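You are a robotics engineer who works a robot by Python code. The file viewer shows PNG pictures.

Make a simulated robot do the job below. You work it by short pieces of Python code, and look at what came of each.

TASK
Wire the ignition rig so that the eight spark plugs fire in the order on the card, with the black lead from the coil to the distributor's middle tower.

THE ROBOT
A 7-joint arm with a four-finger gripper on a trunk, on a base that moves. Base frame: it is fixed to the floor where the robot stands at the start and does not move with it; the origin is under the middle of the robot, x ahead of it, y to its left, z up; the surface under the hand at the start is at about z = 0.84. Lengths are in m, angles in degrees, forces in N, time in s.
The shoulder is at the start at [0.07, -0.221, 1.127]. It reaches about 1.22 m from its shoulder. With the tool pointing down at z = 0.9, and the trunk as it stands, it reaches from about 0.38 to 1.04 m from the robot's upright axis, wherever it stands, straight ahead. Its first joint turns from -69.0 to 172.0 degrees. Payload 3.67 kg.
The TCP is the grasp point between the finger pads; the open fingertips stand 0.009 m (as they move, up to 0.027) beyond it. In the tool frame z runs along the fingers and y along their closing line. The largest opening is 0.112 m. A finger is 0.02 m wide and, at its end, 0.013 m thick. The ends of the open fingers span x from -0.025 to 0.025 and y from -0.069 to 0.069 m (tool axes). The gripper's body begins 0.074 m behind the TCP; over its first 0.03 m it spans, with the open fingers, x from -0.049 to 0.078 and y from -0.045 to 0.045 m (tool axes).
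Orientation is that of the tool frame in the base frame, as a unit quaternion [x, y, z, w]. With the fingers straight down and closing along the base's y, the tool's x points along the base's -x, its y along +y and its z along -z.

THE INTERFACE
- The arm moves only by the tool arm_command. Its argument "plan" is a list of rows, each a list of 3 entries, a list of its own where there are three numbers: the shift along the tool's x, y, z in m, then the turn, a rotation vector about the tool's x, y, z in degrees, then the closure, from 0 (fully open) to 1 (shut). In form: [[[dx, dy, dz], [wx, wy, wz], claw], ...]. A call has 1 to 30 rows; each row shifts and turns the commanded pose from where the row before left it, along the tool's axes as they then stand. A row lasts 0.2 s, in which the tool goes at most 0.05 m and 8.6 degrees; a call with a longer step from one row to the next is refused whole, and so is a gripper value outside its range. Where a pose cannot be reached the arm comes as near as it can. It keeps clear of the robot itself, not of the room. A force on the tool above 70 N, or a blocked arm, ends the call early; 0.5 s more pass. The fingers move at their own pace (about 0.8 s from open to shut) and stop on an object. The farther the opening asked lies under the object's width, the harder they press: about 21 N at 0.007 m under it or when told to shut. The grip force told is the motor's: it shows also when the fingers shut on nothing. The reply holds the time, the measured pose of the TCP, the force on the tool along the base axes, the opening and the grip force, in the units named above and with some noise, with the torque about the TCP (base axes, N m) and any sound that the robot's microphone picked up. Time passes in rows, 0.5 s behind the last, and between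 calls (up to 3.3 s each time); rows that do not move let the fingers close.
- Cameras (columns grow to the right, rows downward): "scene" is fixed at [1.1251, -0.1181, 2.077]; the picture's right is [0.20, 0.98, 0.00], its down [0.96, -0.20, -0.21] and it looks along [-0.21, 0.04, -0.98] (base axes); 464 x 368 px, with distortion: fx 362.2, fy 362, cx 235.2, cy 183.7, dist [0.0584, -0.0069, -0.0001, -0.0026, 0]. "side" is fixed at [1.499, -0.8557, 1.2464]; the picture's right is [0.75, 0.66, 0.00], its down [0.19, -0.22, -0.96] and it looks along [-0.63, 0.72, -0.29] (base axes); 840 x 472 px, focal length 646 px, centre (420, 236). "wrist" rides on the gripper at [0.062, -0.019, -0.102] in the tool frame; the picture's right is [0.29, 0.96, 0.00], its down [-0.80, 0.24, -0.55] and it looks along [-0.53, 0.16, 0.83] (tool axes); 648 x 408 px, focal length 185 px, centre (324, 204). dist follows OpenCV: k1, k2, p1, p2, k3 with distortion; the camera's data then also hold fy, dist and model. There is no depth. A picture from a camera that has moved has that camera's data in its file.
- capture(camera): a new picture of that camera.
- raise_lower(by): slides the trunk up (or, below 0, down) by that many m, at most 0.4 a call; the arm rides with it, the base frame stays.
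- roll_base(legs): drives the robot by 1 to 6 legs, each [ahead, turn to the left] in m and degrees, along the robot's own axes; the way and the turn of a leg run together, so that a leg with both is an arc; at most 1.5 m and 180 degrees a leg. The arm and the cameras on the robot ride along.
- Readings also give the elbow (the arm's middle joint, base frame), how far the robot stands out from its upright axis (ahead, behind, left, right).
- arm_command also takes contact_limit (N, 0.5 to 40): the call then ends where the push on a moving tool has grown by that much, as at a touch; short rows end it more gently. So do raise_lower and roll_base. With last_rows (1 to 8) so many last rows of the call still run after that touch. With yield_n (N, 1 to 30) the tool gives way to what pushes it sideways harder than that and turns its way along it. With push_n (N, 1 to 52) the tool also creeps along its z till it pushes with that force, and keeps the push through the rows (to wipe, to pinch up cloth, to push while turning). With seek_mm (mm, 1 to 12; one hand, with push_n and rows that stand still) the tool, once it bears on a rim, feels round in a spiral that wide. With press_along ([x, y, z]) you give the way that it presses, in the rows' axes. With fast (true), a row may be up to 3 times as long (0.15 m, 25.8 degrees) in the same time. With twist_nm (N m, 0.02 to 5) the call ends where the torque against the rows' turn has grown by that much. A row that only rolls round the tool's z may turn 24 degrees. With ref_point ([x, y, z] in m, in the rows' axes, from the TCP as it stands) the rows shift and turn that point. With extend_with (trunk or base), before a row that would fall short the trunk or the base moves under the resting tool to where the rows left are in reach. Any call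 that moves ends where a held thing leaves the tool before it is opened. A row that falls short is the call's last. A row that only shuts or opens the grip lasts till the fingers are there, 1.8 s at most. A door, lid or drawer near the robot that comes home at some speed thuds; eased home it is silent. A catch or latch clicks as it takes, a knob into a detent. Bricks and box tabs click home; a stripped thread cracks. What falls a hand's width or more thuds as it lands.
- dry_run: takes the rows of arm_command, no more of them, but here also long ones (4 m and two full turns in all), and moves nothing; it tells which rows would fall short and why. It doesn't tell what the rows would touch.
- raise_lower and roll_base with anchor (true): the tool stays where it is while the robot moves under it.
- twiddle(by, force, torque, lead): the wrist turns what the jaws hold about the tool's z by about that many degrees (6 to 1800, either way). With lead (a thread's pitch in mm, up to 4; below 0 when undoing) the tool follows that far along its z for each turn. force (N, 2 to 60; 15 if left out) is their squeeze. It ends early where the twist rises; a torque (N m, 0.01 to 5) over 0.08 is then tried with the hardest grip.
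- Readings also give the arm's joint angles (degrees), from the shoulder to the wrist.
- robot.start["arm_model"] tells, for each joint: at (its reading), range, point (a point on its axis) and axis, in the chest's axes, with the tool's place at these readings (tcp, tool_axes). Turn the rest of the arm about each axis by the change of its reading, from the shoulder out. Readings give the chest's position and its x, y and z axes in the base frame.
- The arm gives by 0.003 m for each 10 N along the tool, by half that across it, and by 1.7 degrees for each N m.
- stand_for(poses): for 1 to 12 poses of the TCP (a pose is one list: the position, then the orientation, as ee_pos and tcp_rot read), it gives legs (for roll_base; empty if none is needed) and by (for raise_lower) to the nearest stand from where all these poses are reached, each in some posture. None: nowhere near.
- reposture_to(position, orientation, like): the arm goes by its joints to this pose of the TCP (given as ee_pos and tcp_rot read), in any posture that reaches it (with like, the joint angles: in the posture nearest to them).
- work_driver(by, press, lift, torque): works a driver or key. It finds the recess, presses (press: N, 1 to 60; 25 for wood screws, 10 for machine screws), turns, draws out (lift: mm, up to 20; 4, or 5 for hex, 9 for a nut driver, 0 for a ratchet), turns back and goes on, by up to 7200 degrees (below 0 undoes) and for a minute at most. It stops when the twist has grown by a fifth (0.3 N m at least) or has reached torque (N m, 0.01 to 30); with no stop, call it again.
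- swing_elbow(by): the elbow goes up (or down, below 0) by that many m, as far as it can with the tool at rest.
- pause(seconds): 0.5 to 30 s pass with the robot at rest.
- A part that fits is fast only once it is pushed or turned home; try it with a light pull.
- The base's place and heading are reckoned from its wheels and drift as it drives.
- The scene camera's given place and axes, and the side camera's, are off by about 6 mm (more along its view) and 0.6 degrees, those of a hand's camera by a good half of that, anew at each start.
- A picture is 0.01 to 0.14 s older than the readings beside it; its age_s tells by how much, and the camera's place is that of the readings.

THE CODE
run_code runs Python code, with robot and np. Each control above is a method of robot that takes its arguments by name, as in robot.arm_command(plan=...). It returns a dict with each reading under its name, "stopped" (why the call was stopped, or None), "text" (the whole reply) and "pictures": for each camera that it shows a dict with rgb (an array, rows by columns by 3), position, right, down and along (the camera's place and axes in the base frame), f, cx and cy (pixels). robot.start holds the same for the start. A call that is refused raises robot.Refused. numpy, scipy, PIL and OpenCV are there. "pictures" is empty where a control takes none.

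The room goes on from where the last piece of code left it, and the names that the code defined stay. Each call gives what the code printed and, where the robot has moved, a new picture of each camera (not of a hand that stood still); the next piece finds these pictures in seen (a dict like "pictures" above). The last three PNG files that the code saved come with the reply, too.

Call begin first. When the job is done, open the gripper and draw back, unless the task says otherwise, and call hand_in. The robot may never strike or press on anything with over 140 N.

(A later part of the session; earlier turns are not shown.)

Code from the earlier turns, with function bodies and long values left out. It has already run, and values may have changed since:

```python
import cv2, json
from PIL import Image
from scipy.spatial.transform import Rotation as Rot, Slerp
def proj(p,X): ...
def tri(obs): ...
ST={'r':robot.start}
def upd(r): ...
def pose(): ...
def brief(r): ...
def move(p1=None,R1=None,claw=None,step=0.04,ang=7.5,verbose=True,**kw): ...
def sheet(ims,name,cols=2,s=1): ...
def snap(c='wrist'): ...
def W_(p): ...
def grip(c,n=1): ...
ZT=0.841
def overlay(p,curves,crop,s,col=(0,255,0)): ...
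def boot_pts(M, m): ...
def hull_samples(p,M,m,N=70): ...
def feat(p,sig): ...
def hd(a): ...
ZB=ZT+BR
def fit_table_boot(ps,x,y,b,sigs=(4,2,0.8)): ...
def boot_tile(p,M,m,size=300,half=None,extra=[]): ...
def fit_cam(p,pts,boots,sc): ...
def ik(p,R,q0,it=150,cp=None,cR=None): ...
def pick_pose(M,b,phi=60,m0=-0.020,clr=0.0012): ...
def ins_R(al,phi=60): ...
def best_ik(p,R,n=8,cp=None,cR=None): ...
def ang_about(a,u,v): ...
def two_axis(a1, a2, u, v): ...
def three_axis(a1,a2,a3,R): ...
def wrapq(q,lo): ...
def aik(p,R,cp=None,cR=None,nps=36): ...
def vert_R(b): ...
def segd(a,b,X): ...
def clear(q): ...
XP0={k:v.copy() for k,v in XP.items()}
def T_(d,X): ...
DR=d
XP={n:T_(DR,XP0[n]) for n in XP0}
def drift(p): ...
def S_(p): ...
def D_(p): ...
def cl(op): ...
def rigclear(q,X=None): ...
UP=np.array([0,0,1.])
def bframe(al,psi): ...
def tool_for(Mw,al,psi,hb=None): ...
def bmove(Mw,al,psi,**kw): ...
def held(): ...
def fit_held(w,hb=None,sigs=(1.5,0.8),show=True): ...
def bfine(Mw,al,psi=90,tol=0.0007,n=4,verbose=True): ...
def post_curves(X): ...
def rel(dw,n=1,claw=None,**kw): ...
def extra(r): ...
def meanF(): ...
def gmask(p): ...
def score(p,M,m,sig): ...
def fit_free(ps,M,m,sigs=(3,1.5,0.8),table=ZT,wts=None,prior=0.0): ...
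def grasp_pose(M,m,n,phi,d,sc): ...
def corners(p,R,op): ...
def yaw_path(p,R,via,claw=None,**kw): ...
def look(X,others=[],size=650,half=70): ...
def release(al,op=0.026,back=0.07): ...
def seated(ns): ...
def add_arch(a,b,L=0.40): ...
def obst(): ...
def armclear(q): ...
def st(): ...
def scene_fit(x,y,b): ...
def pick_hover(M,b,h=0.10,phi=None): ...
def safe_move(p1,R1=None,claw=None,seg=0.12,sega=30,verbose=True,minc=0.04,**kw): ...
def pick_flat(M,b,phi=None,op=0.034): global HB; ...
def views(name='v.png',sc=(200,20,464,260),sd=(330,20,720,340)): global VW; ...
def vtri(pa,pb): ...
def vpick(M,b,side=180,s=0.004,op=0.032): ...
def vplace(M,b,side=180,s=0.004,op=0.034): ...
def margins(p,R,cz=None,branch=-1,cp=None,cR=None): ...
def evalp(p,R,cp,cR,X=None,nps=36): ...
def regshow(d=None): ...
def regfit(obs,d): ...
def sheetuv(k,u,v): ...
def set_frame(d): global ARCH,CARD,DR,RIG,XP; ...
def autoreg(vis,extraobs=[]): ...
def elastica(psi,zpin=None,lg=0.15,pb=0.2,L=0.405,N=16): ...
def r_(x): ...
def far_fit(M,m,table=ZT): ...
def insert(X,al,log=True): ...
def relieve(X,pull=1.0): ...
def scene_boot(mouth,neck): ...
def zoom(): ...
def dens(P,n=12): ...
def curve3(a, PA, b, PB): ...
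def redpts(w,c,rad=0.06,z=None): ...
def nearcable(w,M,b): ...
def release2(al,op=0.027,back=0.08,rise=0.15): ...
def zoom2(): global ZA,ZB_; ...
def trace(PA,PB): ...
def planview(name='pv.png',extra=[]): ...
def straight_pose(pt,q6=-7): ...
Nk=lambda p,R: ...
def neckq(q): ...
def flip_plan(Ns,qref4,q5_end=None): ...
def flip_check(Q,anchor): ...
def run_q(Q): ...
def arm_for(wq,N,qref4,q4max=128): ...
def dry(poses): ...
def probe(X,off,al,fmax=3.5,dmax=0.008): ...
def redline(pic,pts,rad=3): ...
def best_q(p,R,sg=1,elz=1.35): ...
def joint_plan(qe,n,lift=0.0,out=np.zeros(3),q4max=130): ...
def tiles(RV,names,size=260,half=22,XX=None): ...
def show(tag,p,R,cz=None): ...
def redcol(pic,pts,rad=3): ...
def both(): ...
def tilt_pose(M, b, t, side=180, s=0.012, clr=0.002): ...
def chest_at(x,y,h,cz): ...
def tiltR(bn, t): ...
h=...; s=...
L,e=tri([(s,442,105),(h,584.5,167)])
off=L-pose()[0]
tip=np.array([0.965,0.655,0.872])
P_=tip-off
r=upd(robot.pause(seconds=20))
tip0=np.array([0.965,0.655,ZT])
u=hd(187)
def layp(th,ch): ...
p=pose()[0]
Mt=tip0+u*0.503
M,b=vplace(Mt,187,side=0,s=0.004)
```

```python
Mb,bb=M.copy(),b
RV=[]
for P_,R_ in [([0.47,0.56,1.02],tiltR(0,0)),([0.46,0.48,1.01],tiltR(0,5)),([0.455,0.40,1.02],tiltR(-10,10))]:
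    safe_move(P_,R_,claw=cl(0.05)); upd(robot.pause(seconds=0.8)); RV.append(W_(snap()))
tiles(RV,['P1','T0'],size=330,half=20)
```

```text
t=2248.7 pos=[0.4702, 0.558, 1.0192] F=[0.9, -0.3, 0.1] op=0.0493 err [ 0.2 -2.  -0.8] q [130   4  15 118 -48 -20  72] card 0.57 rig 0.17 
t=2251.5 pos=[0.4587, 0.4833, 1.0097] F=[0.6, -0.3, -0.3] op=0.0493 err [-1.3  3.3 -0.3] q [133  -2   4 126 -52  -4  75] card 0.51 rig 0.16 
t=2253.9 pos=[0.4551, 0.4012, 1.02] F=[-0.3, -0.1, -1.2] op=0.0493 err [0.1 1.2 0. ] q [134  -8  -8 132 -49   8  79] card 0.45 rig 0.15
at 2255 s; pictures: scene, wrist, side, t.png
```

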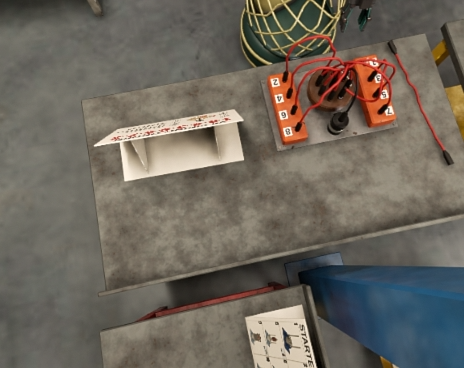

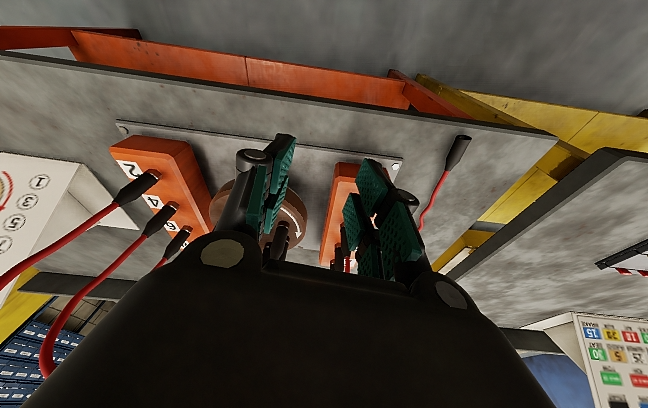

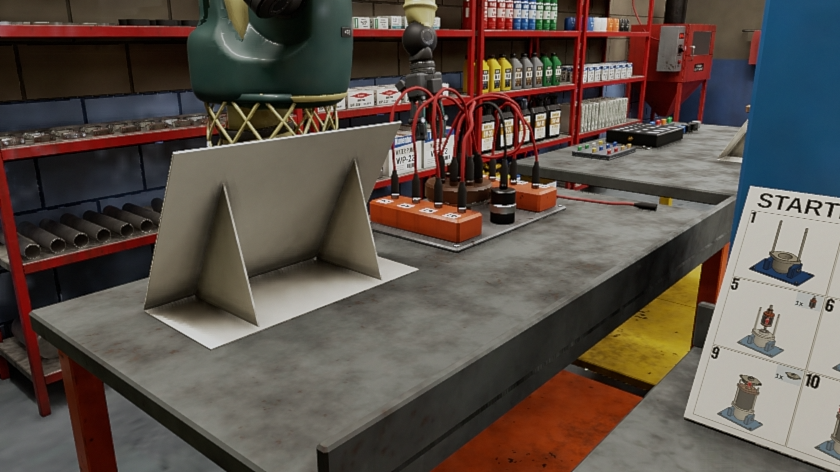

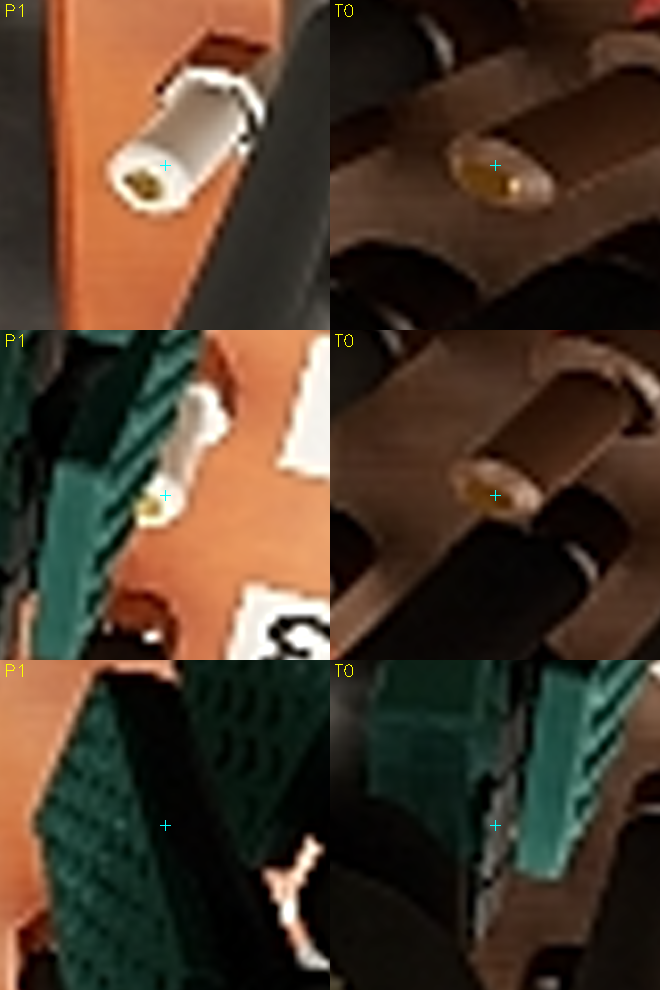

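```python
safe_move([0.455,0.40,1.02],tiltR(-30,10)); upd(robot.pause(seconds=0.8)); RV[2]=W_(snap())
tiles(RV[2:],['P1','T0'],size=330,half=20)
ob=[]
for k,n,dx,dy in [(0,'P1',-2.67,2.55),(0,'T0',-0.97,2.2),(1,'P1',-1.94,1.8),(1,'T0',-0.73,0.25)]:
    ob.append((RV[k],n,proj(RV[k],XP[n])[0]+[dx,dy]))
print(DR); d=regfit(ob,DR.copy()); print({n:np.round((T_(d,XP0[n])-XP[n])*1000,1) for n in ('P1','T0')})
```

```text
t=2256.2 pos=[0.4527, 0.3977, 1.0211] F=[0.4, 0.4, -0.1] op=0.0493 err [-2.3 -2.3  1.1] q [134  -8  -7 131 -38   4  88] card 0.45 rig 0.15 
[ 0.0091 -0.0142  0.0001 -0.5771]
[ 0.0124 -0.0169 -0.0003 -1.0268] 4 0.56155019868841
{'P1': array([ 4.4, -2.2, -0.4]), 'T0': array([ 3.4, -2.4, -0.4])}
at 2257 s; pictures: scene, wrist, side, t.png
```

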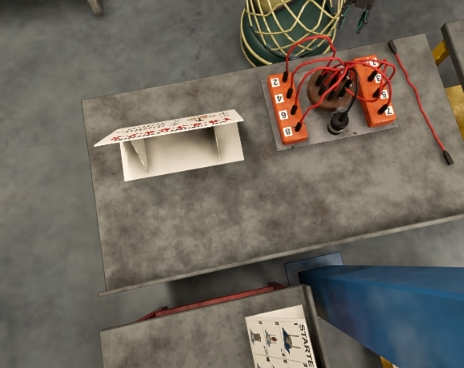

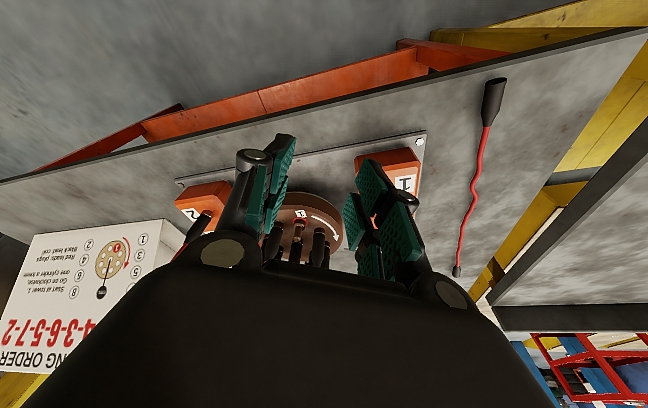

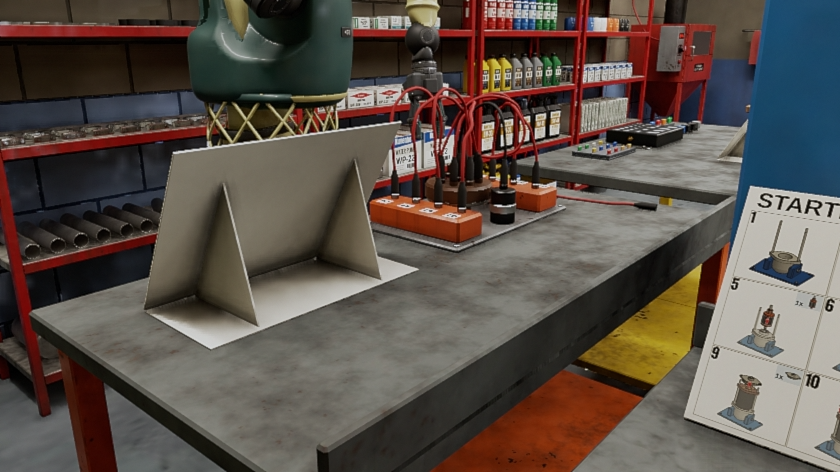

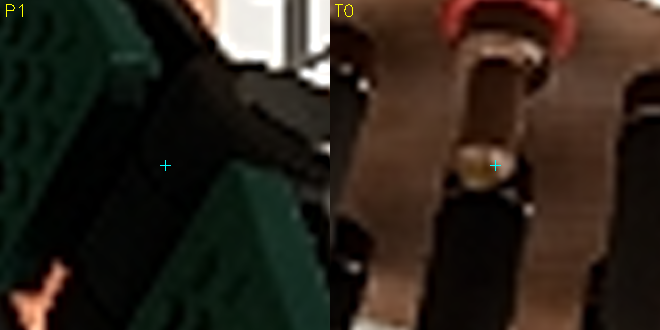

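```python
ob.append((RV[2],'T0',proj(RV[2],XP['T0'])[0]+[-1.45,0.6]))
d=regfit(ob,d); set_frame(d)
safe_move([0.49,0.47,0.99],tiltR(-10,5)); upd(robot.pause(seconds=0.8)); RV.append(W_(snap()))
safe_move([0.52,0.53,1.0],tiltR(5,0)); upd(robot.pause(seconds=0.8)); RV.append(W_(snap()))
tiles([RV[i] for i in (0,1,3,4)],['P1','T0'],size=260,half=13)
```

```text
[ 0.0119 -0.0175 -0.0008 -1.367 ] 5 0.5420449858468708
t=2259.2 pos=[0.4903, 0.468, 0.9898] F=[-0.1, 0.1, -0.3] op=0.0493 err [ 0.3 -2.  -0.2] q [130   0   2 121 -47  -6  76] card 0.48 rig 0.12 
t=2261.7 pos=[0.5182, 0.5339, 0.9989] F=[0.0, -0.9, -0.4] op=0.0493 err [-1.8  3.9 -1.1] q [127  11  15 113 -52 -24  64] card 0.53 rig 0.12
at 2263 s; pictures: scene, wrist, side, t.png
```

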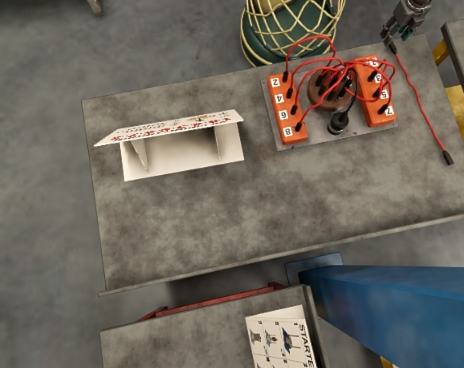

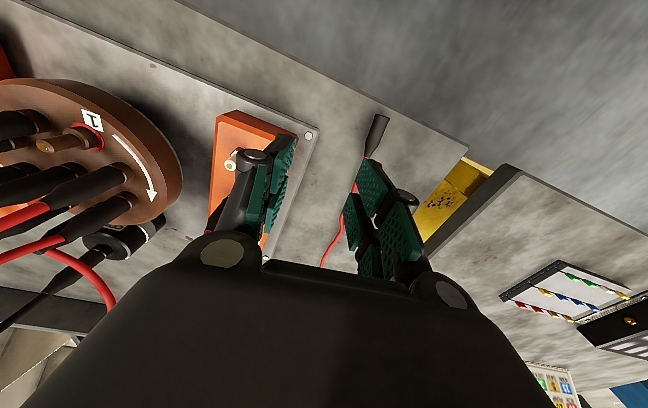

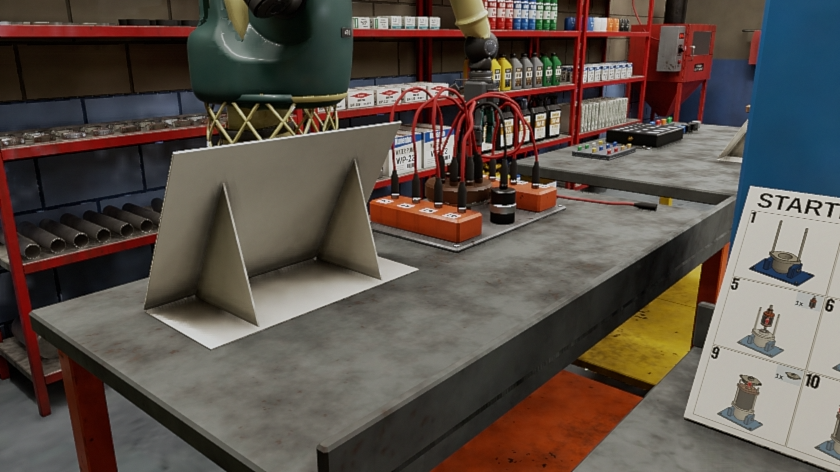

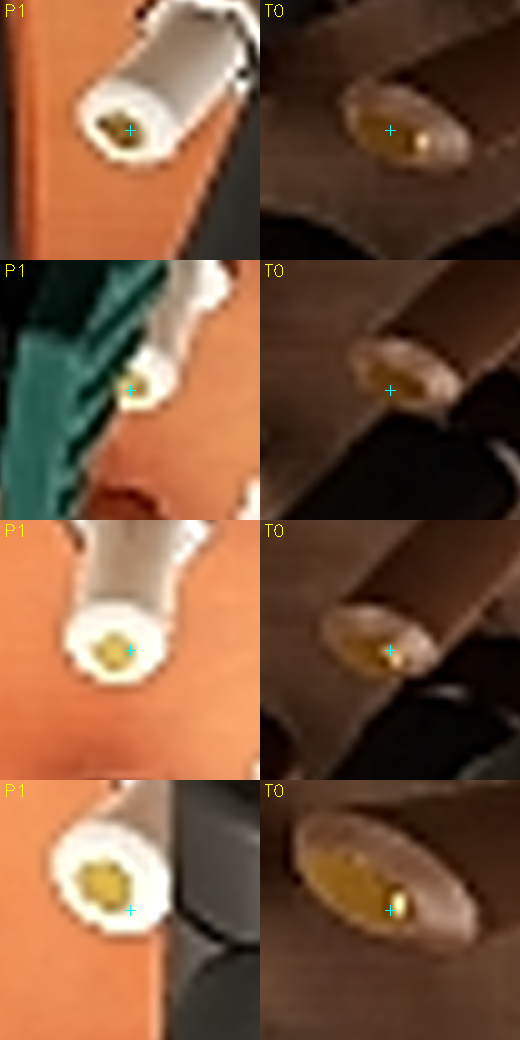

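```python
for k,n,dx,dy in [(3,'P1',-1.7,0.3),(3,'T0',-2.2,-0.5),(4,'P1',-2.5,-2.3),(4,'T0',-3.6,-2.0)]:
    ob.append((RV[k],n,proj(RV[k],XP[n])[0]+[dx,dy]))
d=regfit(ob,d); print({n:np.round((T_(d,XP0[n])-XP[n])*1000,1) for n in ('P1','T0')}); print([(n,np.round(proj(q,T_(d,XP0[n]))[0]-uv,1)) for q,n,uv in ob])
for n in ('P1','T0'): print(n,tri([(q,*uv) for q,m,uv in ob if m==n]),T_(d,XP0[n]))
set_frame(d)
M0=-0.021; M,b=Mb,bb
pk,Rk=pick_pose(M,b,58,M0)
q=ST['r']['joint angles']; p0,R0=pose(); sl=Slerp([0,1],Rot.concatenate([R0,Rk]))
for s_ in (0.33,0.66,1):
    q,e,_=ik(p0+(pk+[0,0,0.1]-p0)*s_,sl(s_),q); print(np.round(q),round(e,4),round(armclear(q),3))
q,e,_=ik(pk,Rk,q); print(np.round(q),round(e,4),round(armclear(q),3)); show('pick',pk,Rk); show('pick1.28',pk,Rk,1.28)
```

```text
[ 0.0107 -0.0188 -0.0002 -1.6243] 9 1.058442899280316
{'P1': array([-0.5, -1. ,  0.6]), 'T0': array([-1.1, -1.1,  0.6])}
[('P1', array([-0.1, -0.4])), ('T0', array([-2.2, -1.7])), ('P1', array([-1.1, -0.1])), ('T0', array([-2.4,  0.1])), ('T0', array([-0.6,  0.3])), ('P1', array([ 0.8, -0.4])), ('T0', array([0.4, 0.1])), ('P1', array([1.3, 1.7])), ('T0', array([0.3, 0.4]))]
P1 (array([0.5551, 0.4521, 0.9367]), [0.0011, 0.0012, 0.0012, 0.0011]) [0.5573 0.4516 0.934 ]
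T0 (array([0.5784, 0.3245, 0.9601]), [0.0016, 0.0012, 0.0004, 0.0012, 0.001]) [0.5783 0.3235 0.9601]
[117.  20.  28. 102. -40. -49.  50.] 0.0001 0.108
[108.  21.  34.  90. -29. -69.  41.] 0.0 0.107
[ 99.  18.  38.  77. -19. -88.  37.] 0.0 0.1
[ 90.  15.  37.  69. -21. -86.  33.] 0.0001 0.056
pick [[], []]
pick1.28 [[(26, [105, 3, 15, 76, 2, -85, 20])], [(0, [107, -7, 1, 76, -163, 87, -172])]]
at 2263 s; pictures: none, as the robot has not moved
```

```python
safe_move([0.51,0.60,1.01],tiltR(7,-10),claw=cl(0.034))
r=upd(robot.raise_lower(by=-0.075,anchor=True)); print(brief(r),r['chest position'],np.round(r['joint angles']))
M,b=pick_hover(M,b,0.10,phi=58)
```

```text
t=2263.9 pos=[0.5074, 0.5997, 1.0071] F=[0.1, 1.1, -0.1] op=0.0336 err [-2.6 -0.3 -2.9] q [121  14  26 104 -43 -40  56] card 0.57 rig 0.16 
t=2265.6 pos=[0.5093, 0.5997, 1.0088] F=[-0.2, 0.0, -1.1] T=[0.02, -0.03, 0.01] op=0.0336 gf=0.0 stop=None [-0.1617, 0.4689, 1.299] [127.  16.  28. 106. -41. -46.  55.]
t=2268.1 pos=[0.4955, 0.5957, 0.9782] F=[-0.4, -0.3, 0.4] op=0.0336 err [ 0.2 -1.3  0.9] q [106  19  38  82 -17 -89  39] card 0.44 rig 0.1 
hover fit [0.464  0.594  0.8505] 187.2 0.47
at pick: q [ 97.  17.  37.  75. -19. -87.  35.] e 0.0001 card 0.415 rig 0.051
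at 2269 s; pictures: scene, wrist, side, a.png
```

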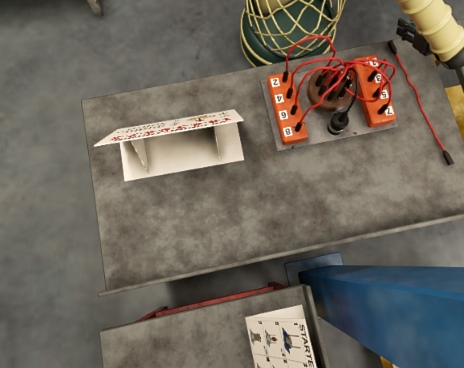

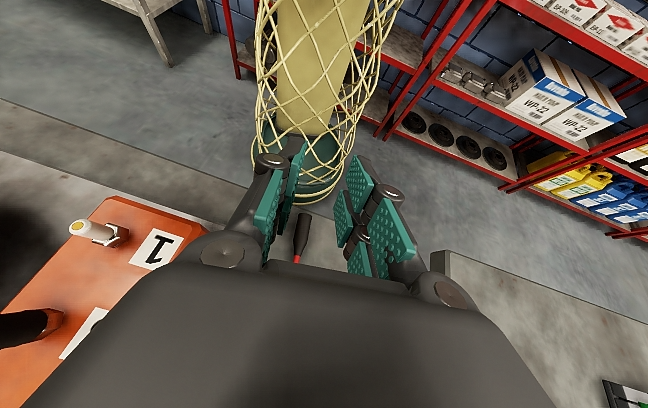

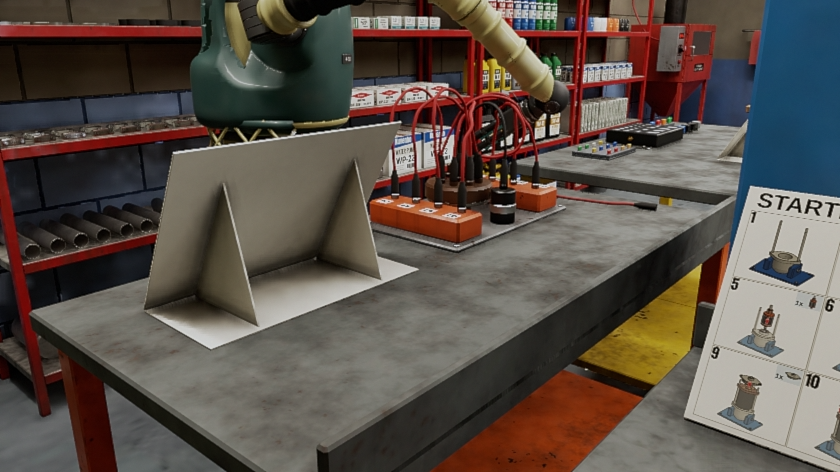

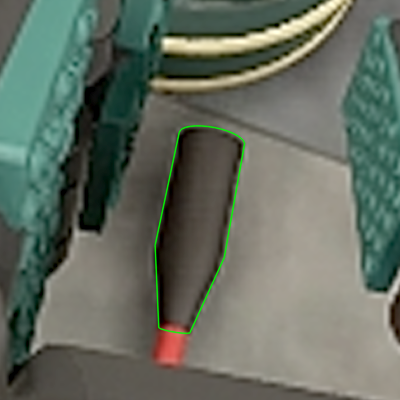

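```python
print(ST['r']['elbow'])
r=upd(robot.swing_elbow(by=0.06)); print(r['elbow'],np.round(r['joint angles']),armclear(r['joint angles']))
pk,Rk=pick_pose(M,b,58,M0); q,e,_=ik(pk,Rk,r['joint angles']); print(np.round(q),armclear(q))
if armclear(q)>0.05: b3=pick_flat(M,b,58,op=0.032)
```

```text
[0.4844, 0.2986, 1.4047]
[0.4608, 0.3863, 1.4578] [112.   8.  20.  82.  -1. -87.  25.] 0.11607624750977168
[102.   6.  20.  75.  -3. -85.  23.] 0.08207117164160656
t=2271.2 pos=[0.4955, 0.598, 0.9031] F=[0.2, 0.4, 0.6] op=0.0322 err [ 1.7  0.2 -0.2] q [105   7  19  77  -2 -85  23] card 0.5 rig 0.09 
[0.4655 0.5935 0.8505] 180.5 0.36
t=2273.6 pos=[0.495, 0.5925, 0.8853] F=[-0.1, -1.1, 0.1] T=[0.0, 0.0, 0.03] op=0.0322 gf=0.0 stop=None err [-0.6 -1.2 -0.3] 0.14
t=2274.7 pos=[0.4942, 0.5953, 0.8795] F=[0.6, 0.3, -0.5] T=[-0.03, 0.01, 0.0] op=0.0322 gf=0.0 stop=None err [-1.4  1.6  1.9] 0.34
corner 3.4
corner 0.7
in tool [-0.0063 -0.0039  0.0397] [ 0.5117 -0.2435  0.8239] 0.19
t=2276.6 pos=[0.4965, 0.5963, 0.8765] F=[-1.3, 0.4, 0.4] T=[-0.02, 0.02, -0.02] op=0.0184 gf=20.9 stop=None
{'M': array([-0.0059,  0.0003,  0.0397]), 'm': array([0.5279, 0.    , 0.8493])}
t=2278.2 pos=[0.4941, 0.5943, 0.9373] F=[-0.5, -0.5, -0.1] op=0.0184 err [-2.3 -2.   0.8] q [109   9  19  81   2 -84  26] card 0.49 rig 0.08 
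held fit [ 0.5951  0.5247  0.4596 -0.1093 -1.8044] [-0.0054  0.      0.0402] [ 0.5261 -0.0315  0.8499] 0.46
at 2279 s; pictures: scene, wrist, side, a.png
```

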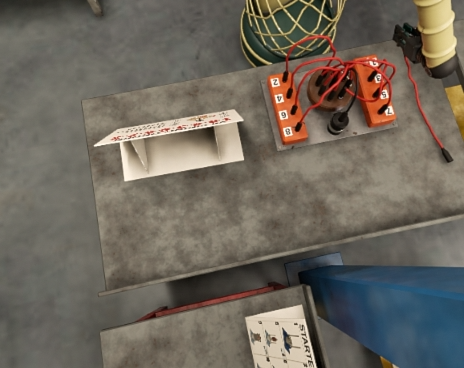

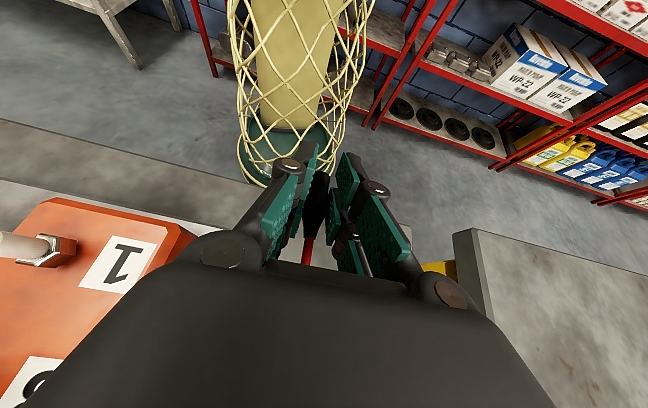

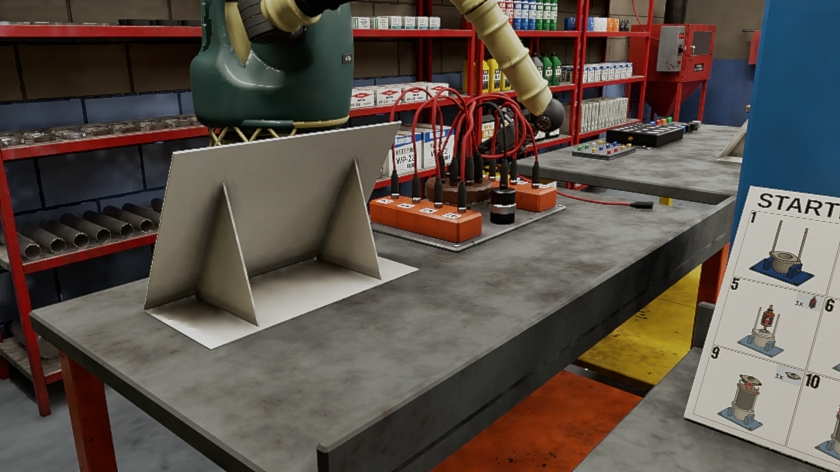

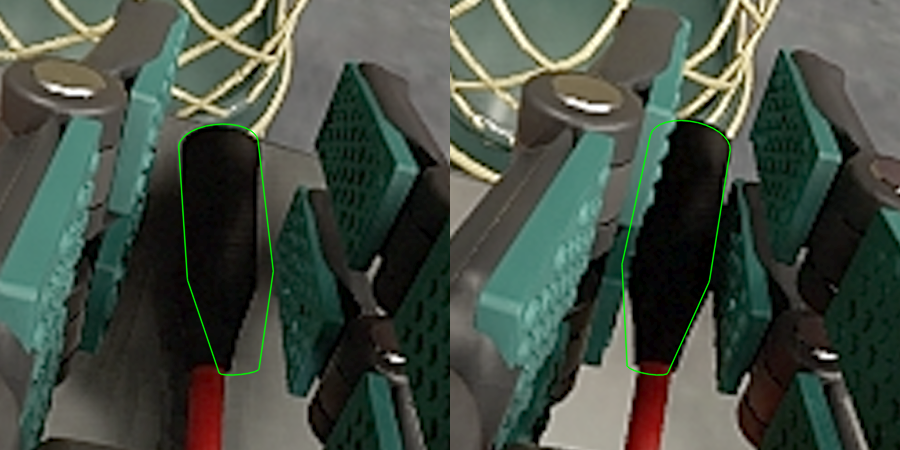

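```python
HB={'M':np.array([-0.0058,0,0.0402]),'m':np.array([0.526,0,0.85])/np.linalg.norm([0.526,0,0.85])}
bmove(np.array([0.48,0.59,0.97]),183,20,step=0.02,ang=5)
r=upd(robot.raise_lower(by=0.07,anchor=True)); print(brief(r),r['chest position'],np.round(r['joint angles']))
bmove(np.array([0.51,0.56,1.0]),192,55,step=0.02,ang=5)
w=W_(snap()); w['maskg']=1; fit_held(w); t=[boot_tile(w,*held(),500,half=60)]
bmove(np.array([0.535,0.50,0.99]),203,85,step=0.02,ang=5)
w=W_(snap()); w['maskg']=1; fit_held(w); t.append(boot_tile(w,*held(),500,half=60)); sheet(t,'a.png',2)
```

```text
t=2280.2 pos=[0.4996, 0.5925, 1.0057] F=[0.3, 0.5, 0.1] op=0.0184 err [-0.7  1.4  0.5] q [123   8  18  93  -4 -67  28] card 0.55 rig 0.13 
t=2282.0 pos=[0.4994, 0.5924, 1.0056] F=[-0.6, 0.4, -1.1] T=[-0.01, 0.05, 0.02] op=0.0184 gf=20.9 stop=None [-0.163, 0.4686, 1.3669] [117.   7.  17.  91.  -4. -63.  27.]
t=2284.5 pos=[0.5047, 0.5614, 1.0392] F=[0.1, 0.3, -0.5] op=0.0184 err [-1.9  2.1 -1.3] q [133   0  10 112 -15 -25  28] card 0.57 rig 0.16 
held fit [-0.1767 -0.2024  1.4467 -2.4848 -1.1517] [-0.0069 -0.0007  0.0422] [ 0.4888 -0.0201  0.8722] 0.55
t=2287.5 pos=[0.5158, 0.49, 1.0212] F=[-0.1, 0.2, 0.4] op=0.0184 err [ 2.2 -0.9 -2.1] q [133 -10  -4 129 -20  25  23] card 0.49 rig 0.14 
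held fit [ 0.9117 -1.0669  1.7812 -2.1228 -1.0767] [-0.0057 -0.0015  0.0425] [ 0.4943 -0.0188  0.8691] 0.53
at 2288 s; pictures: scene, wrist, side, a.png
```

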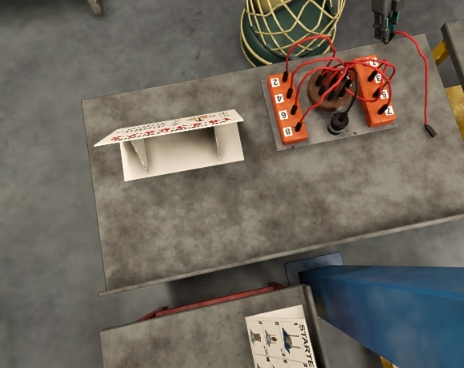

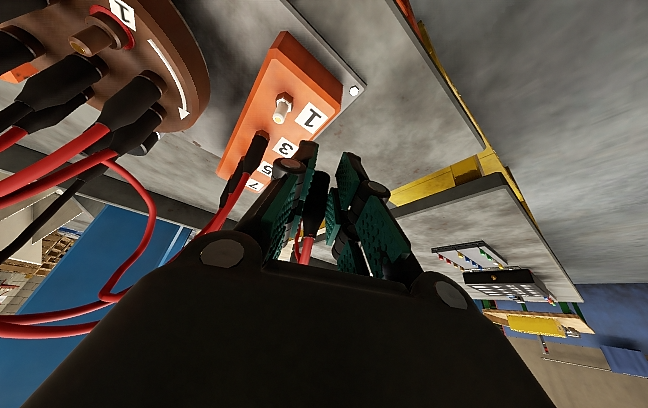

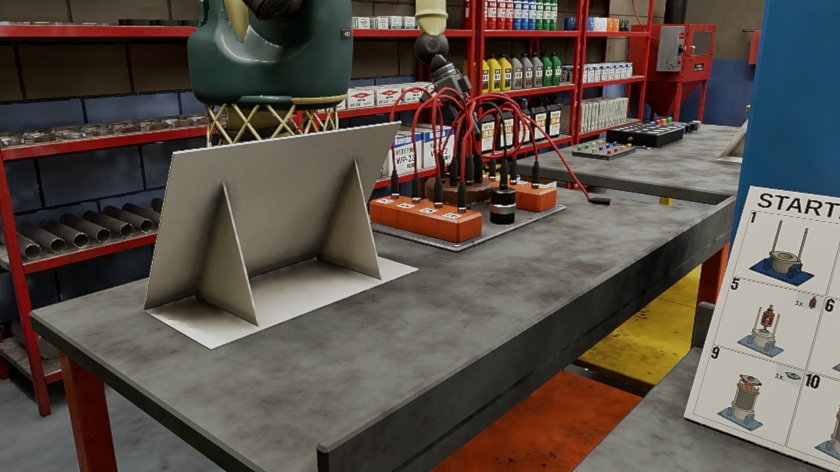

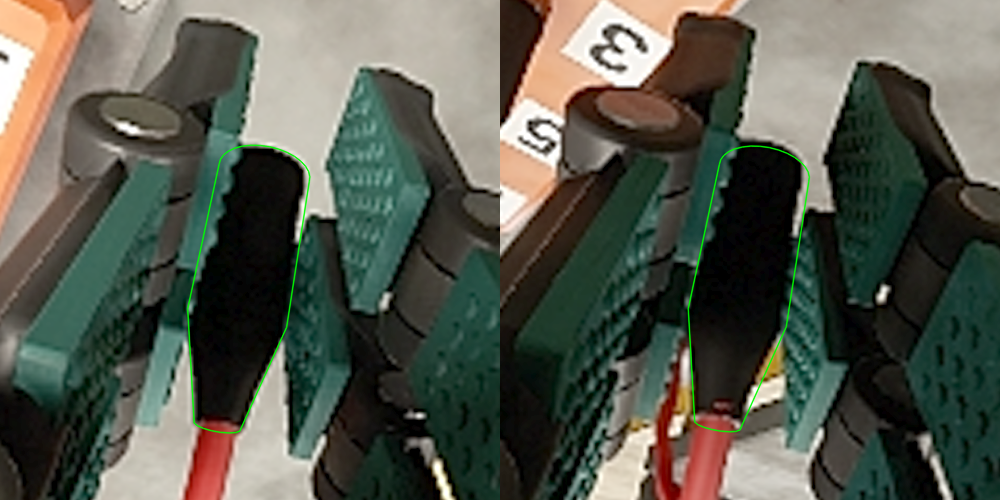

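```python
HB={'M':np.array([-0.0066,-0.0007,0.0418]),'m':np.array([0.5,0,0.866])}
X=XP['P1']; al=208
bmove(X+[0,0,0.025],al,90,step=0.015,contact_limit=5)
bfine(X+[0,0,0.008],al)
w=look(X); fit_held(w); print(meanF())
```

```text
t=2291.1 pos=[0.5319, 0.4398, 0.9913] F=[-0.9, -0.6, -0.1] op=0.0184 err [-1.6  0.1 -0.6] q [128  -4  -9 128 -27  33  19] card 0.43 rig 0.11 
fine 3 [0.3 1.4 0.2] [ 0.0025 -0.0028 -1.    ]
held fit [ 0.0863  0.3576  0.9769 -0.3056 -0.9415] [-0.0066 -0.0008  0.0428] [ 0.4953 -0.0164  0.8686] 0.55
[-0.18 -0.15 -0.51]
at 2297 s; pictures: scene, wrist, side, a.png
```

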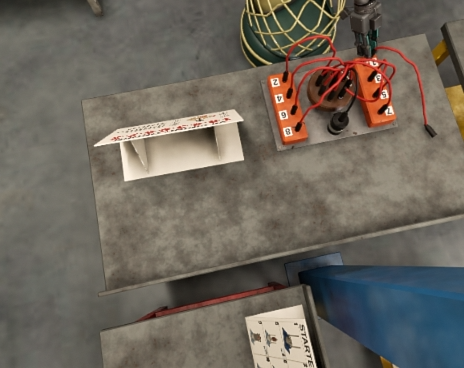

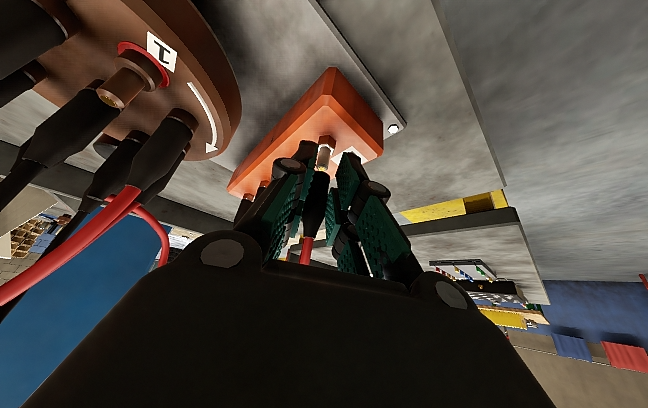

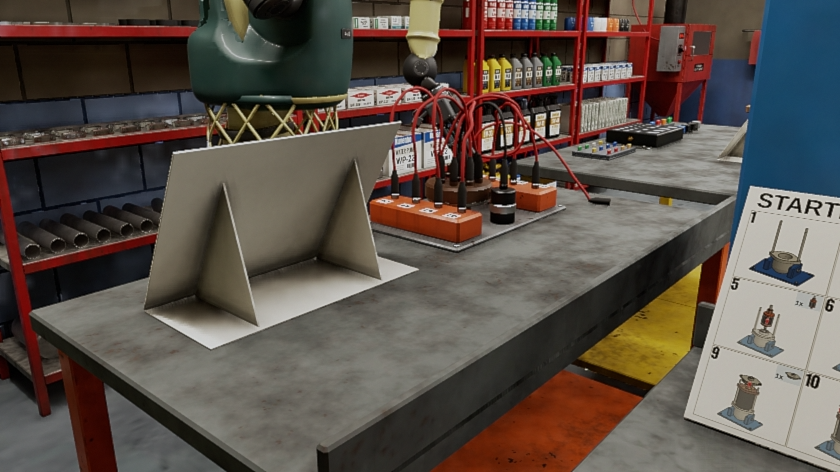

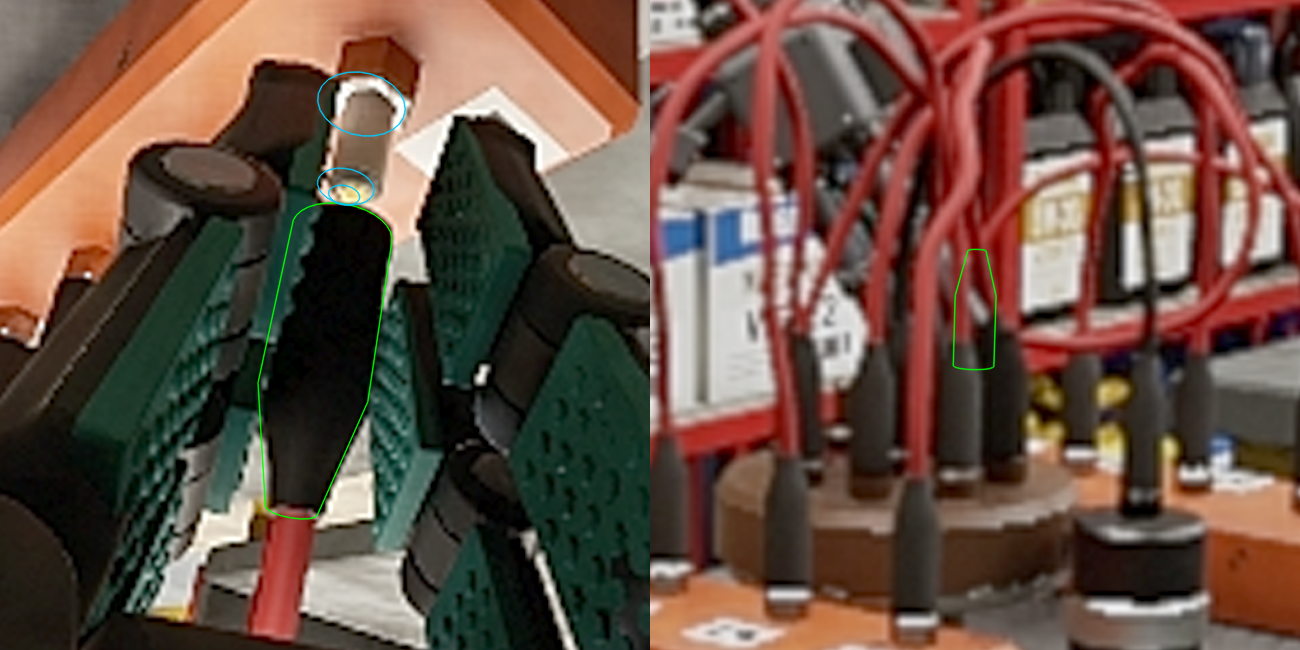

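```python
RV.append(w); tiles([w],['P1','T0'],size=300,half=15)
rt=np.array(w['right']); rt[2]=0; X=XP['P1']+rt/np.linalg.norm(rt)*0.0009; print(X)
bfine(X+[0,0,0.006],al)
ok=insert(X,al)
if ok: relieve(X)
w=look(X)
```

```text
[0.5567 0.4523 0.934 ]
fine 3 [ 3.1 -2.3  0.4] [ 0.0011  0.0029 -1.    ]
[1.  0.5 4.1] [-0.2 -0.2  0.5] 0.0184
[ 1.   0.8 -0.4] [-0.2  0.6  0.2] 0.0184
[ 0.9 -0.7 -2.4] [-0.4  0.3  1. ] 0.0184
[-0.   1.1 -5.2] [-1.   1.7 -0.2] 0.0184
[ 0.6  0.9 -8.3] [0.4 1.5 2. ] 0.0184
[  0.3   1.  -10.2] [0.7 0.9 3.8] 0.0184
[  0.2   0.4 -13.9] [1.7 0.8 3.4] 0.0184
[  1.4   2.1 -15.2] [0.  1.5 6.9] 0.0184
[ -0.5   1.1 -17.2] [ 0.4  1.5 11.6] 0.0184
[ -0.5   1.  -17.5] [ 0.3  1.7 12. ] 0.0184
[  0.3  -0.2 -18.8] [ 0.8  1.3 11.1] 0.0184
[ -0.4   0.5 -21.8] [ 2.3 -0.7 11.1] 0.0184 heard: snap
[  0.2   0.5 -22.1] [ 0.8 -0.6 14.5] 0.0184
snapped True ['heard: snap']
pull [-1.  -3.  -1.7] depth 22.1 []
at 2321 s; pictures: scene, wrist, side, t.png, a.png
```

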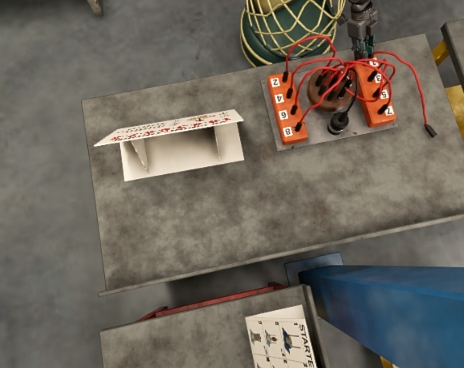

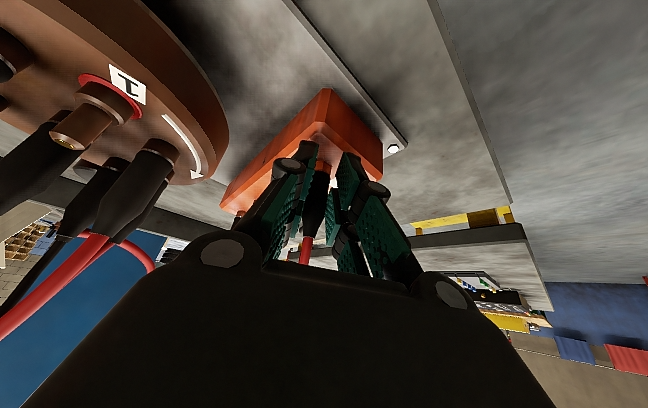

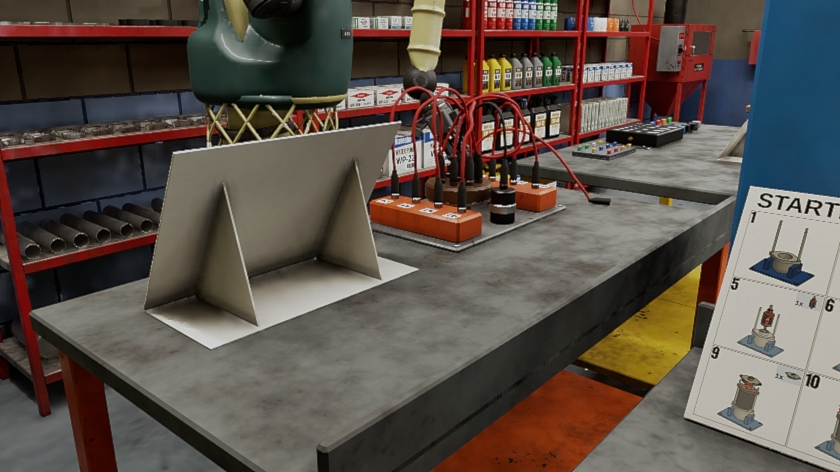

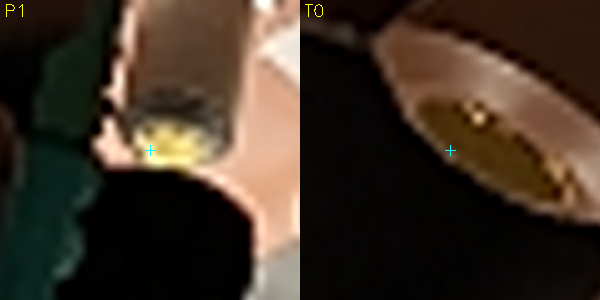

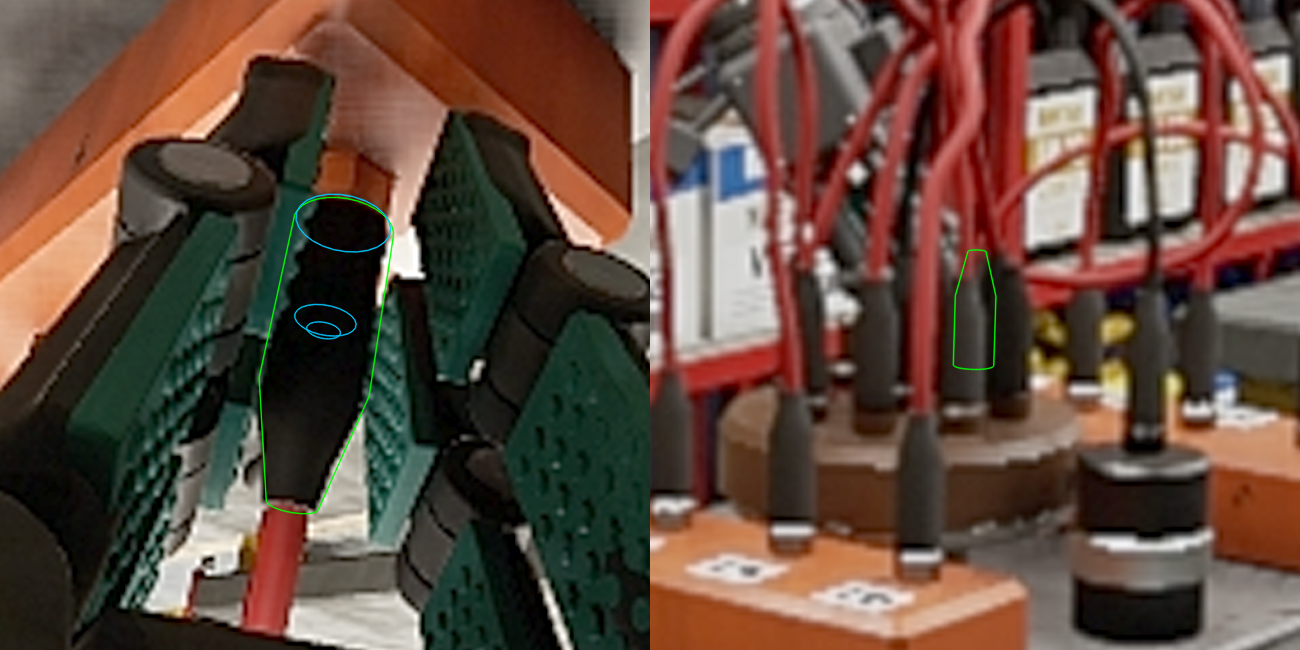

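```python
ob.append((RV[-1],'T0',proj(RV[-1],XP['T0'])[0]+[3.9,0.2])); ob.append((RV[-1],'P1',proj(RV[-1],XP['P1'])[0]+[1.8,-0.6]))
grip(cl(0.027),2)
r=rel(hd(al)*0.016+[0,0,0.014],contact_limit=3.5); print(brief(r))
r=rel(hd(al)*0.042+[0,0,0.045],3,contact_limit=3.5); print(brief(r))
seated(['P1'])
s=S_(snap('scene')); h=D_(snap('side'))
ia=cv2.resize(np.ascontiguousarray(s['rgb'][30:160,340:464]),None,fx=6,fy=6,interpolation=cv2.INTER_CUBIC)
ib=cv2.resize(np.ascontiguousarray(h['rgb'][90:230,460:640]),None,fx=5,fy=5,interpolation=cv2.INTER_CUBIC)
Image.fromarray(ia).save('za.png'); Image.fromarray(ib).save('zb.png')
```

```text
t=2322.1 pos=[0.5326, 0.4408, 0.9437] F=[-0.4, 0.3, 0.2] T=[-0.02, 0.02, -0.01] op=0.0267 gf=0.0 stop=None
t=2323.5 pos=[0.521, 0.4345, 0.9594] F=[0.5, -0.7, -0.6] T=[-0.03, 0.02, 0.0] op=0.0267 gf=0.1 stop=None
t=2326.3 pos=[0.484, 0.4151, 1.0038] F=[-0.2, -0.1, -0.3] T=[0.0, 0.02, -0.03] op=0.0267 gf=0.0 stop=None
at 2328 s; pictures: scene, wrist, side, s.png, za.png, zb.png
```

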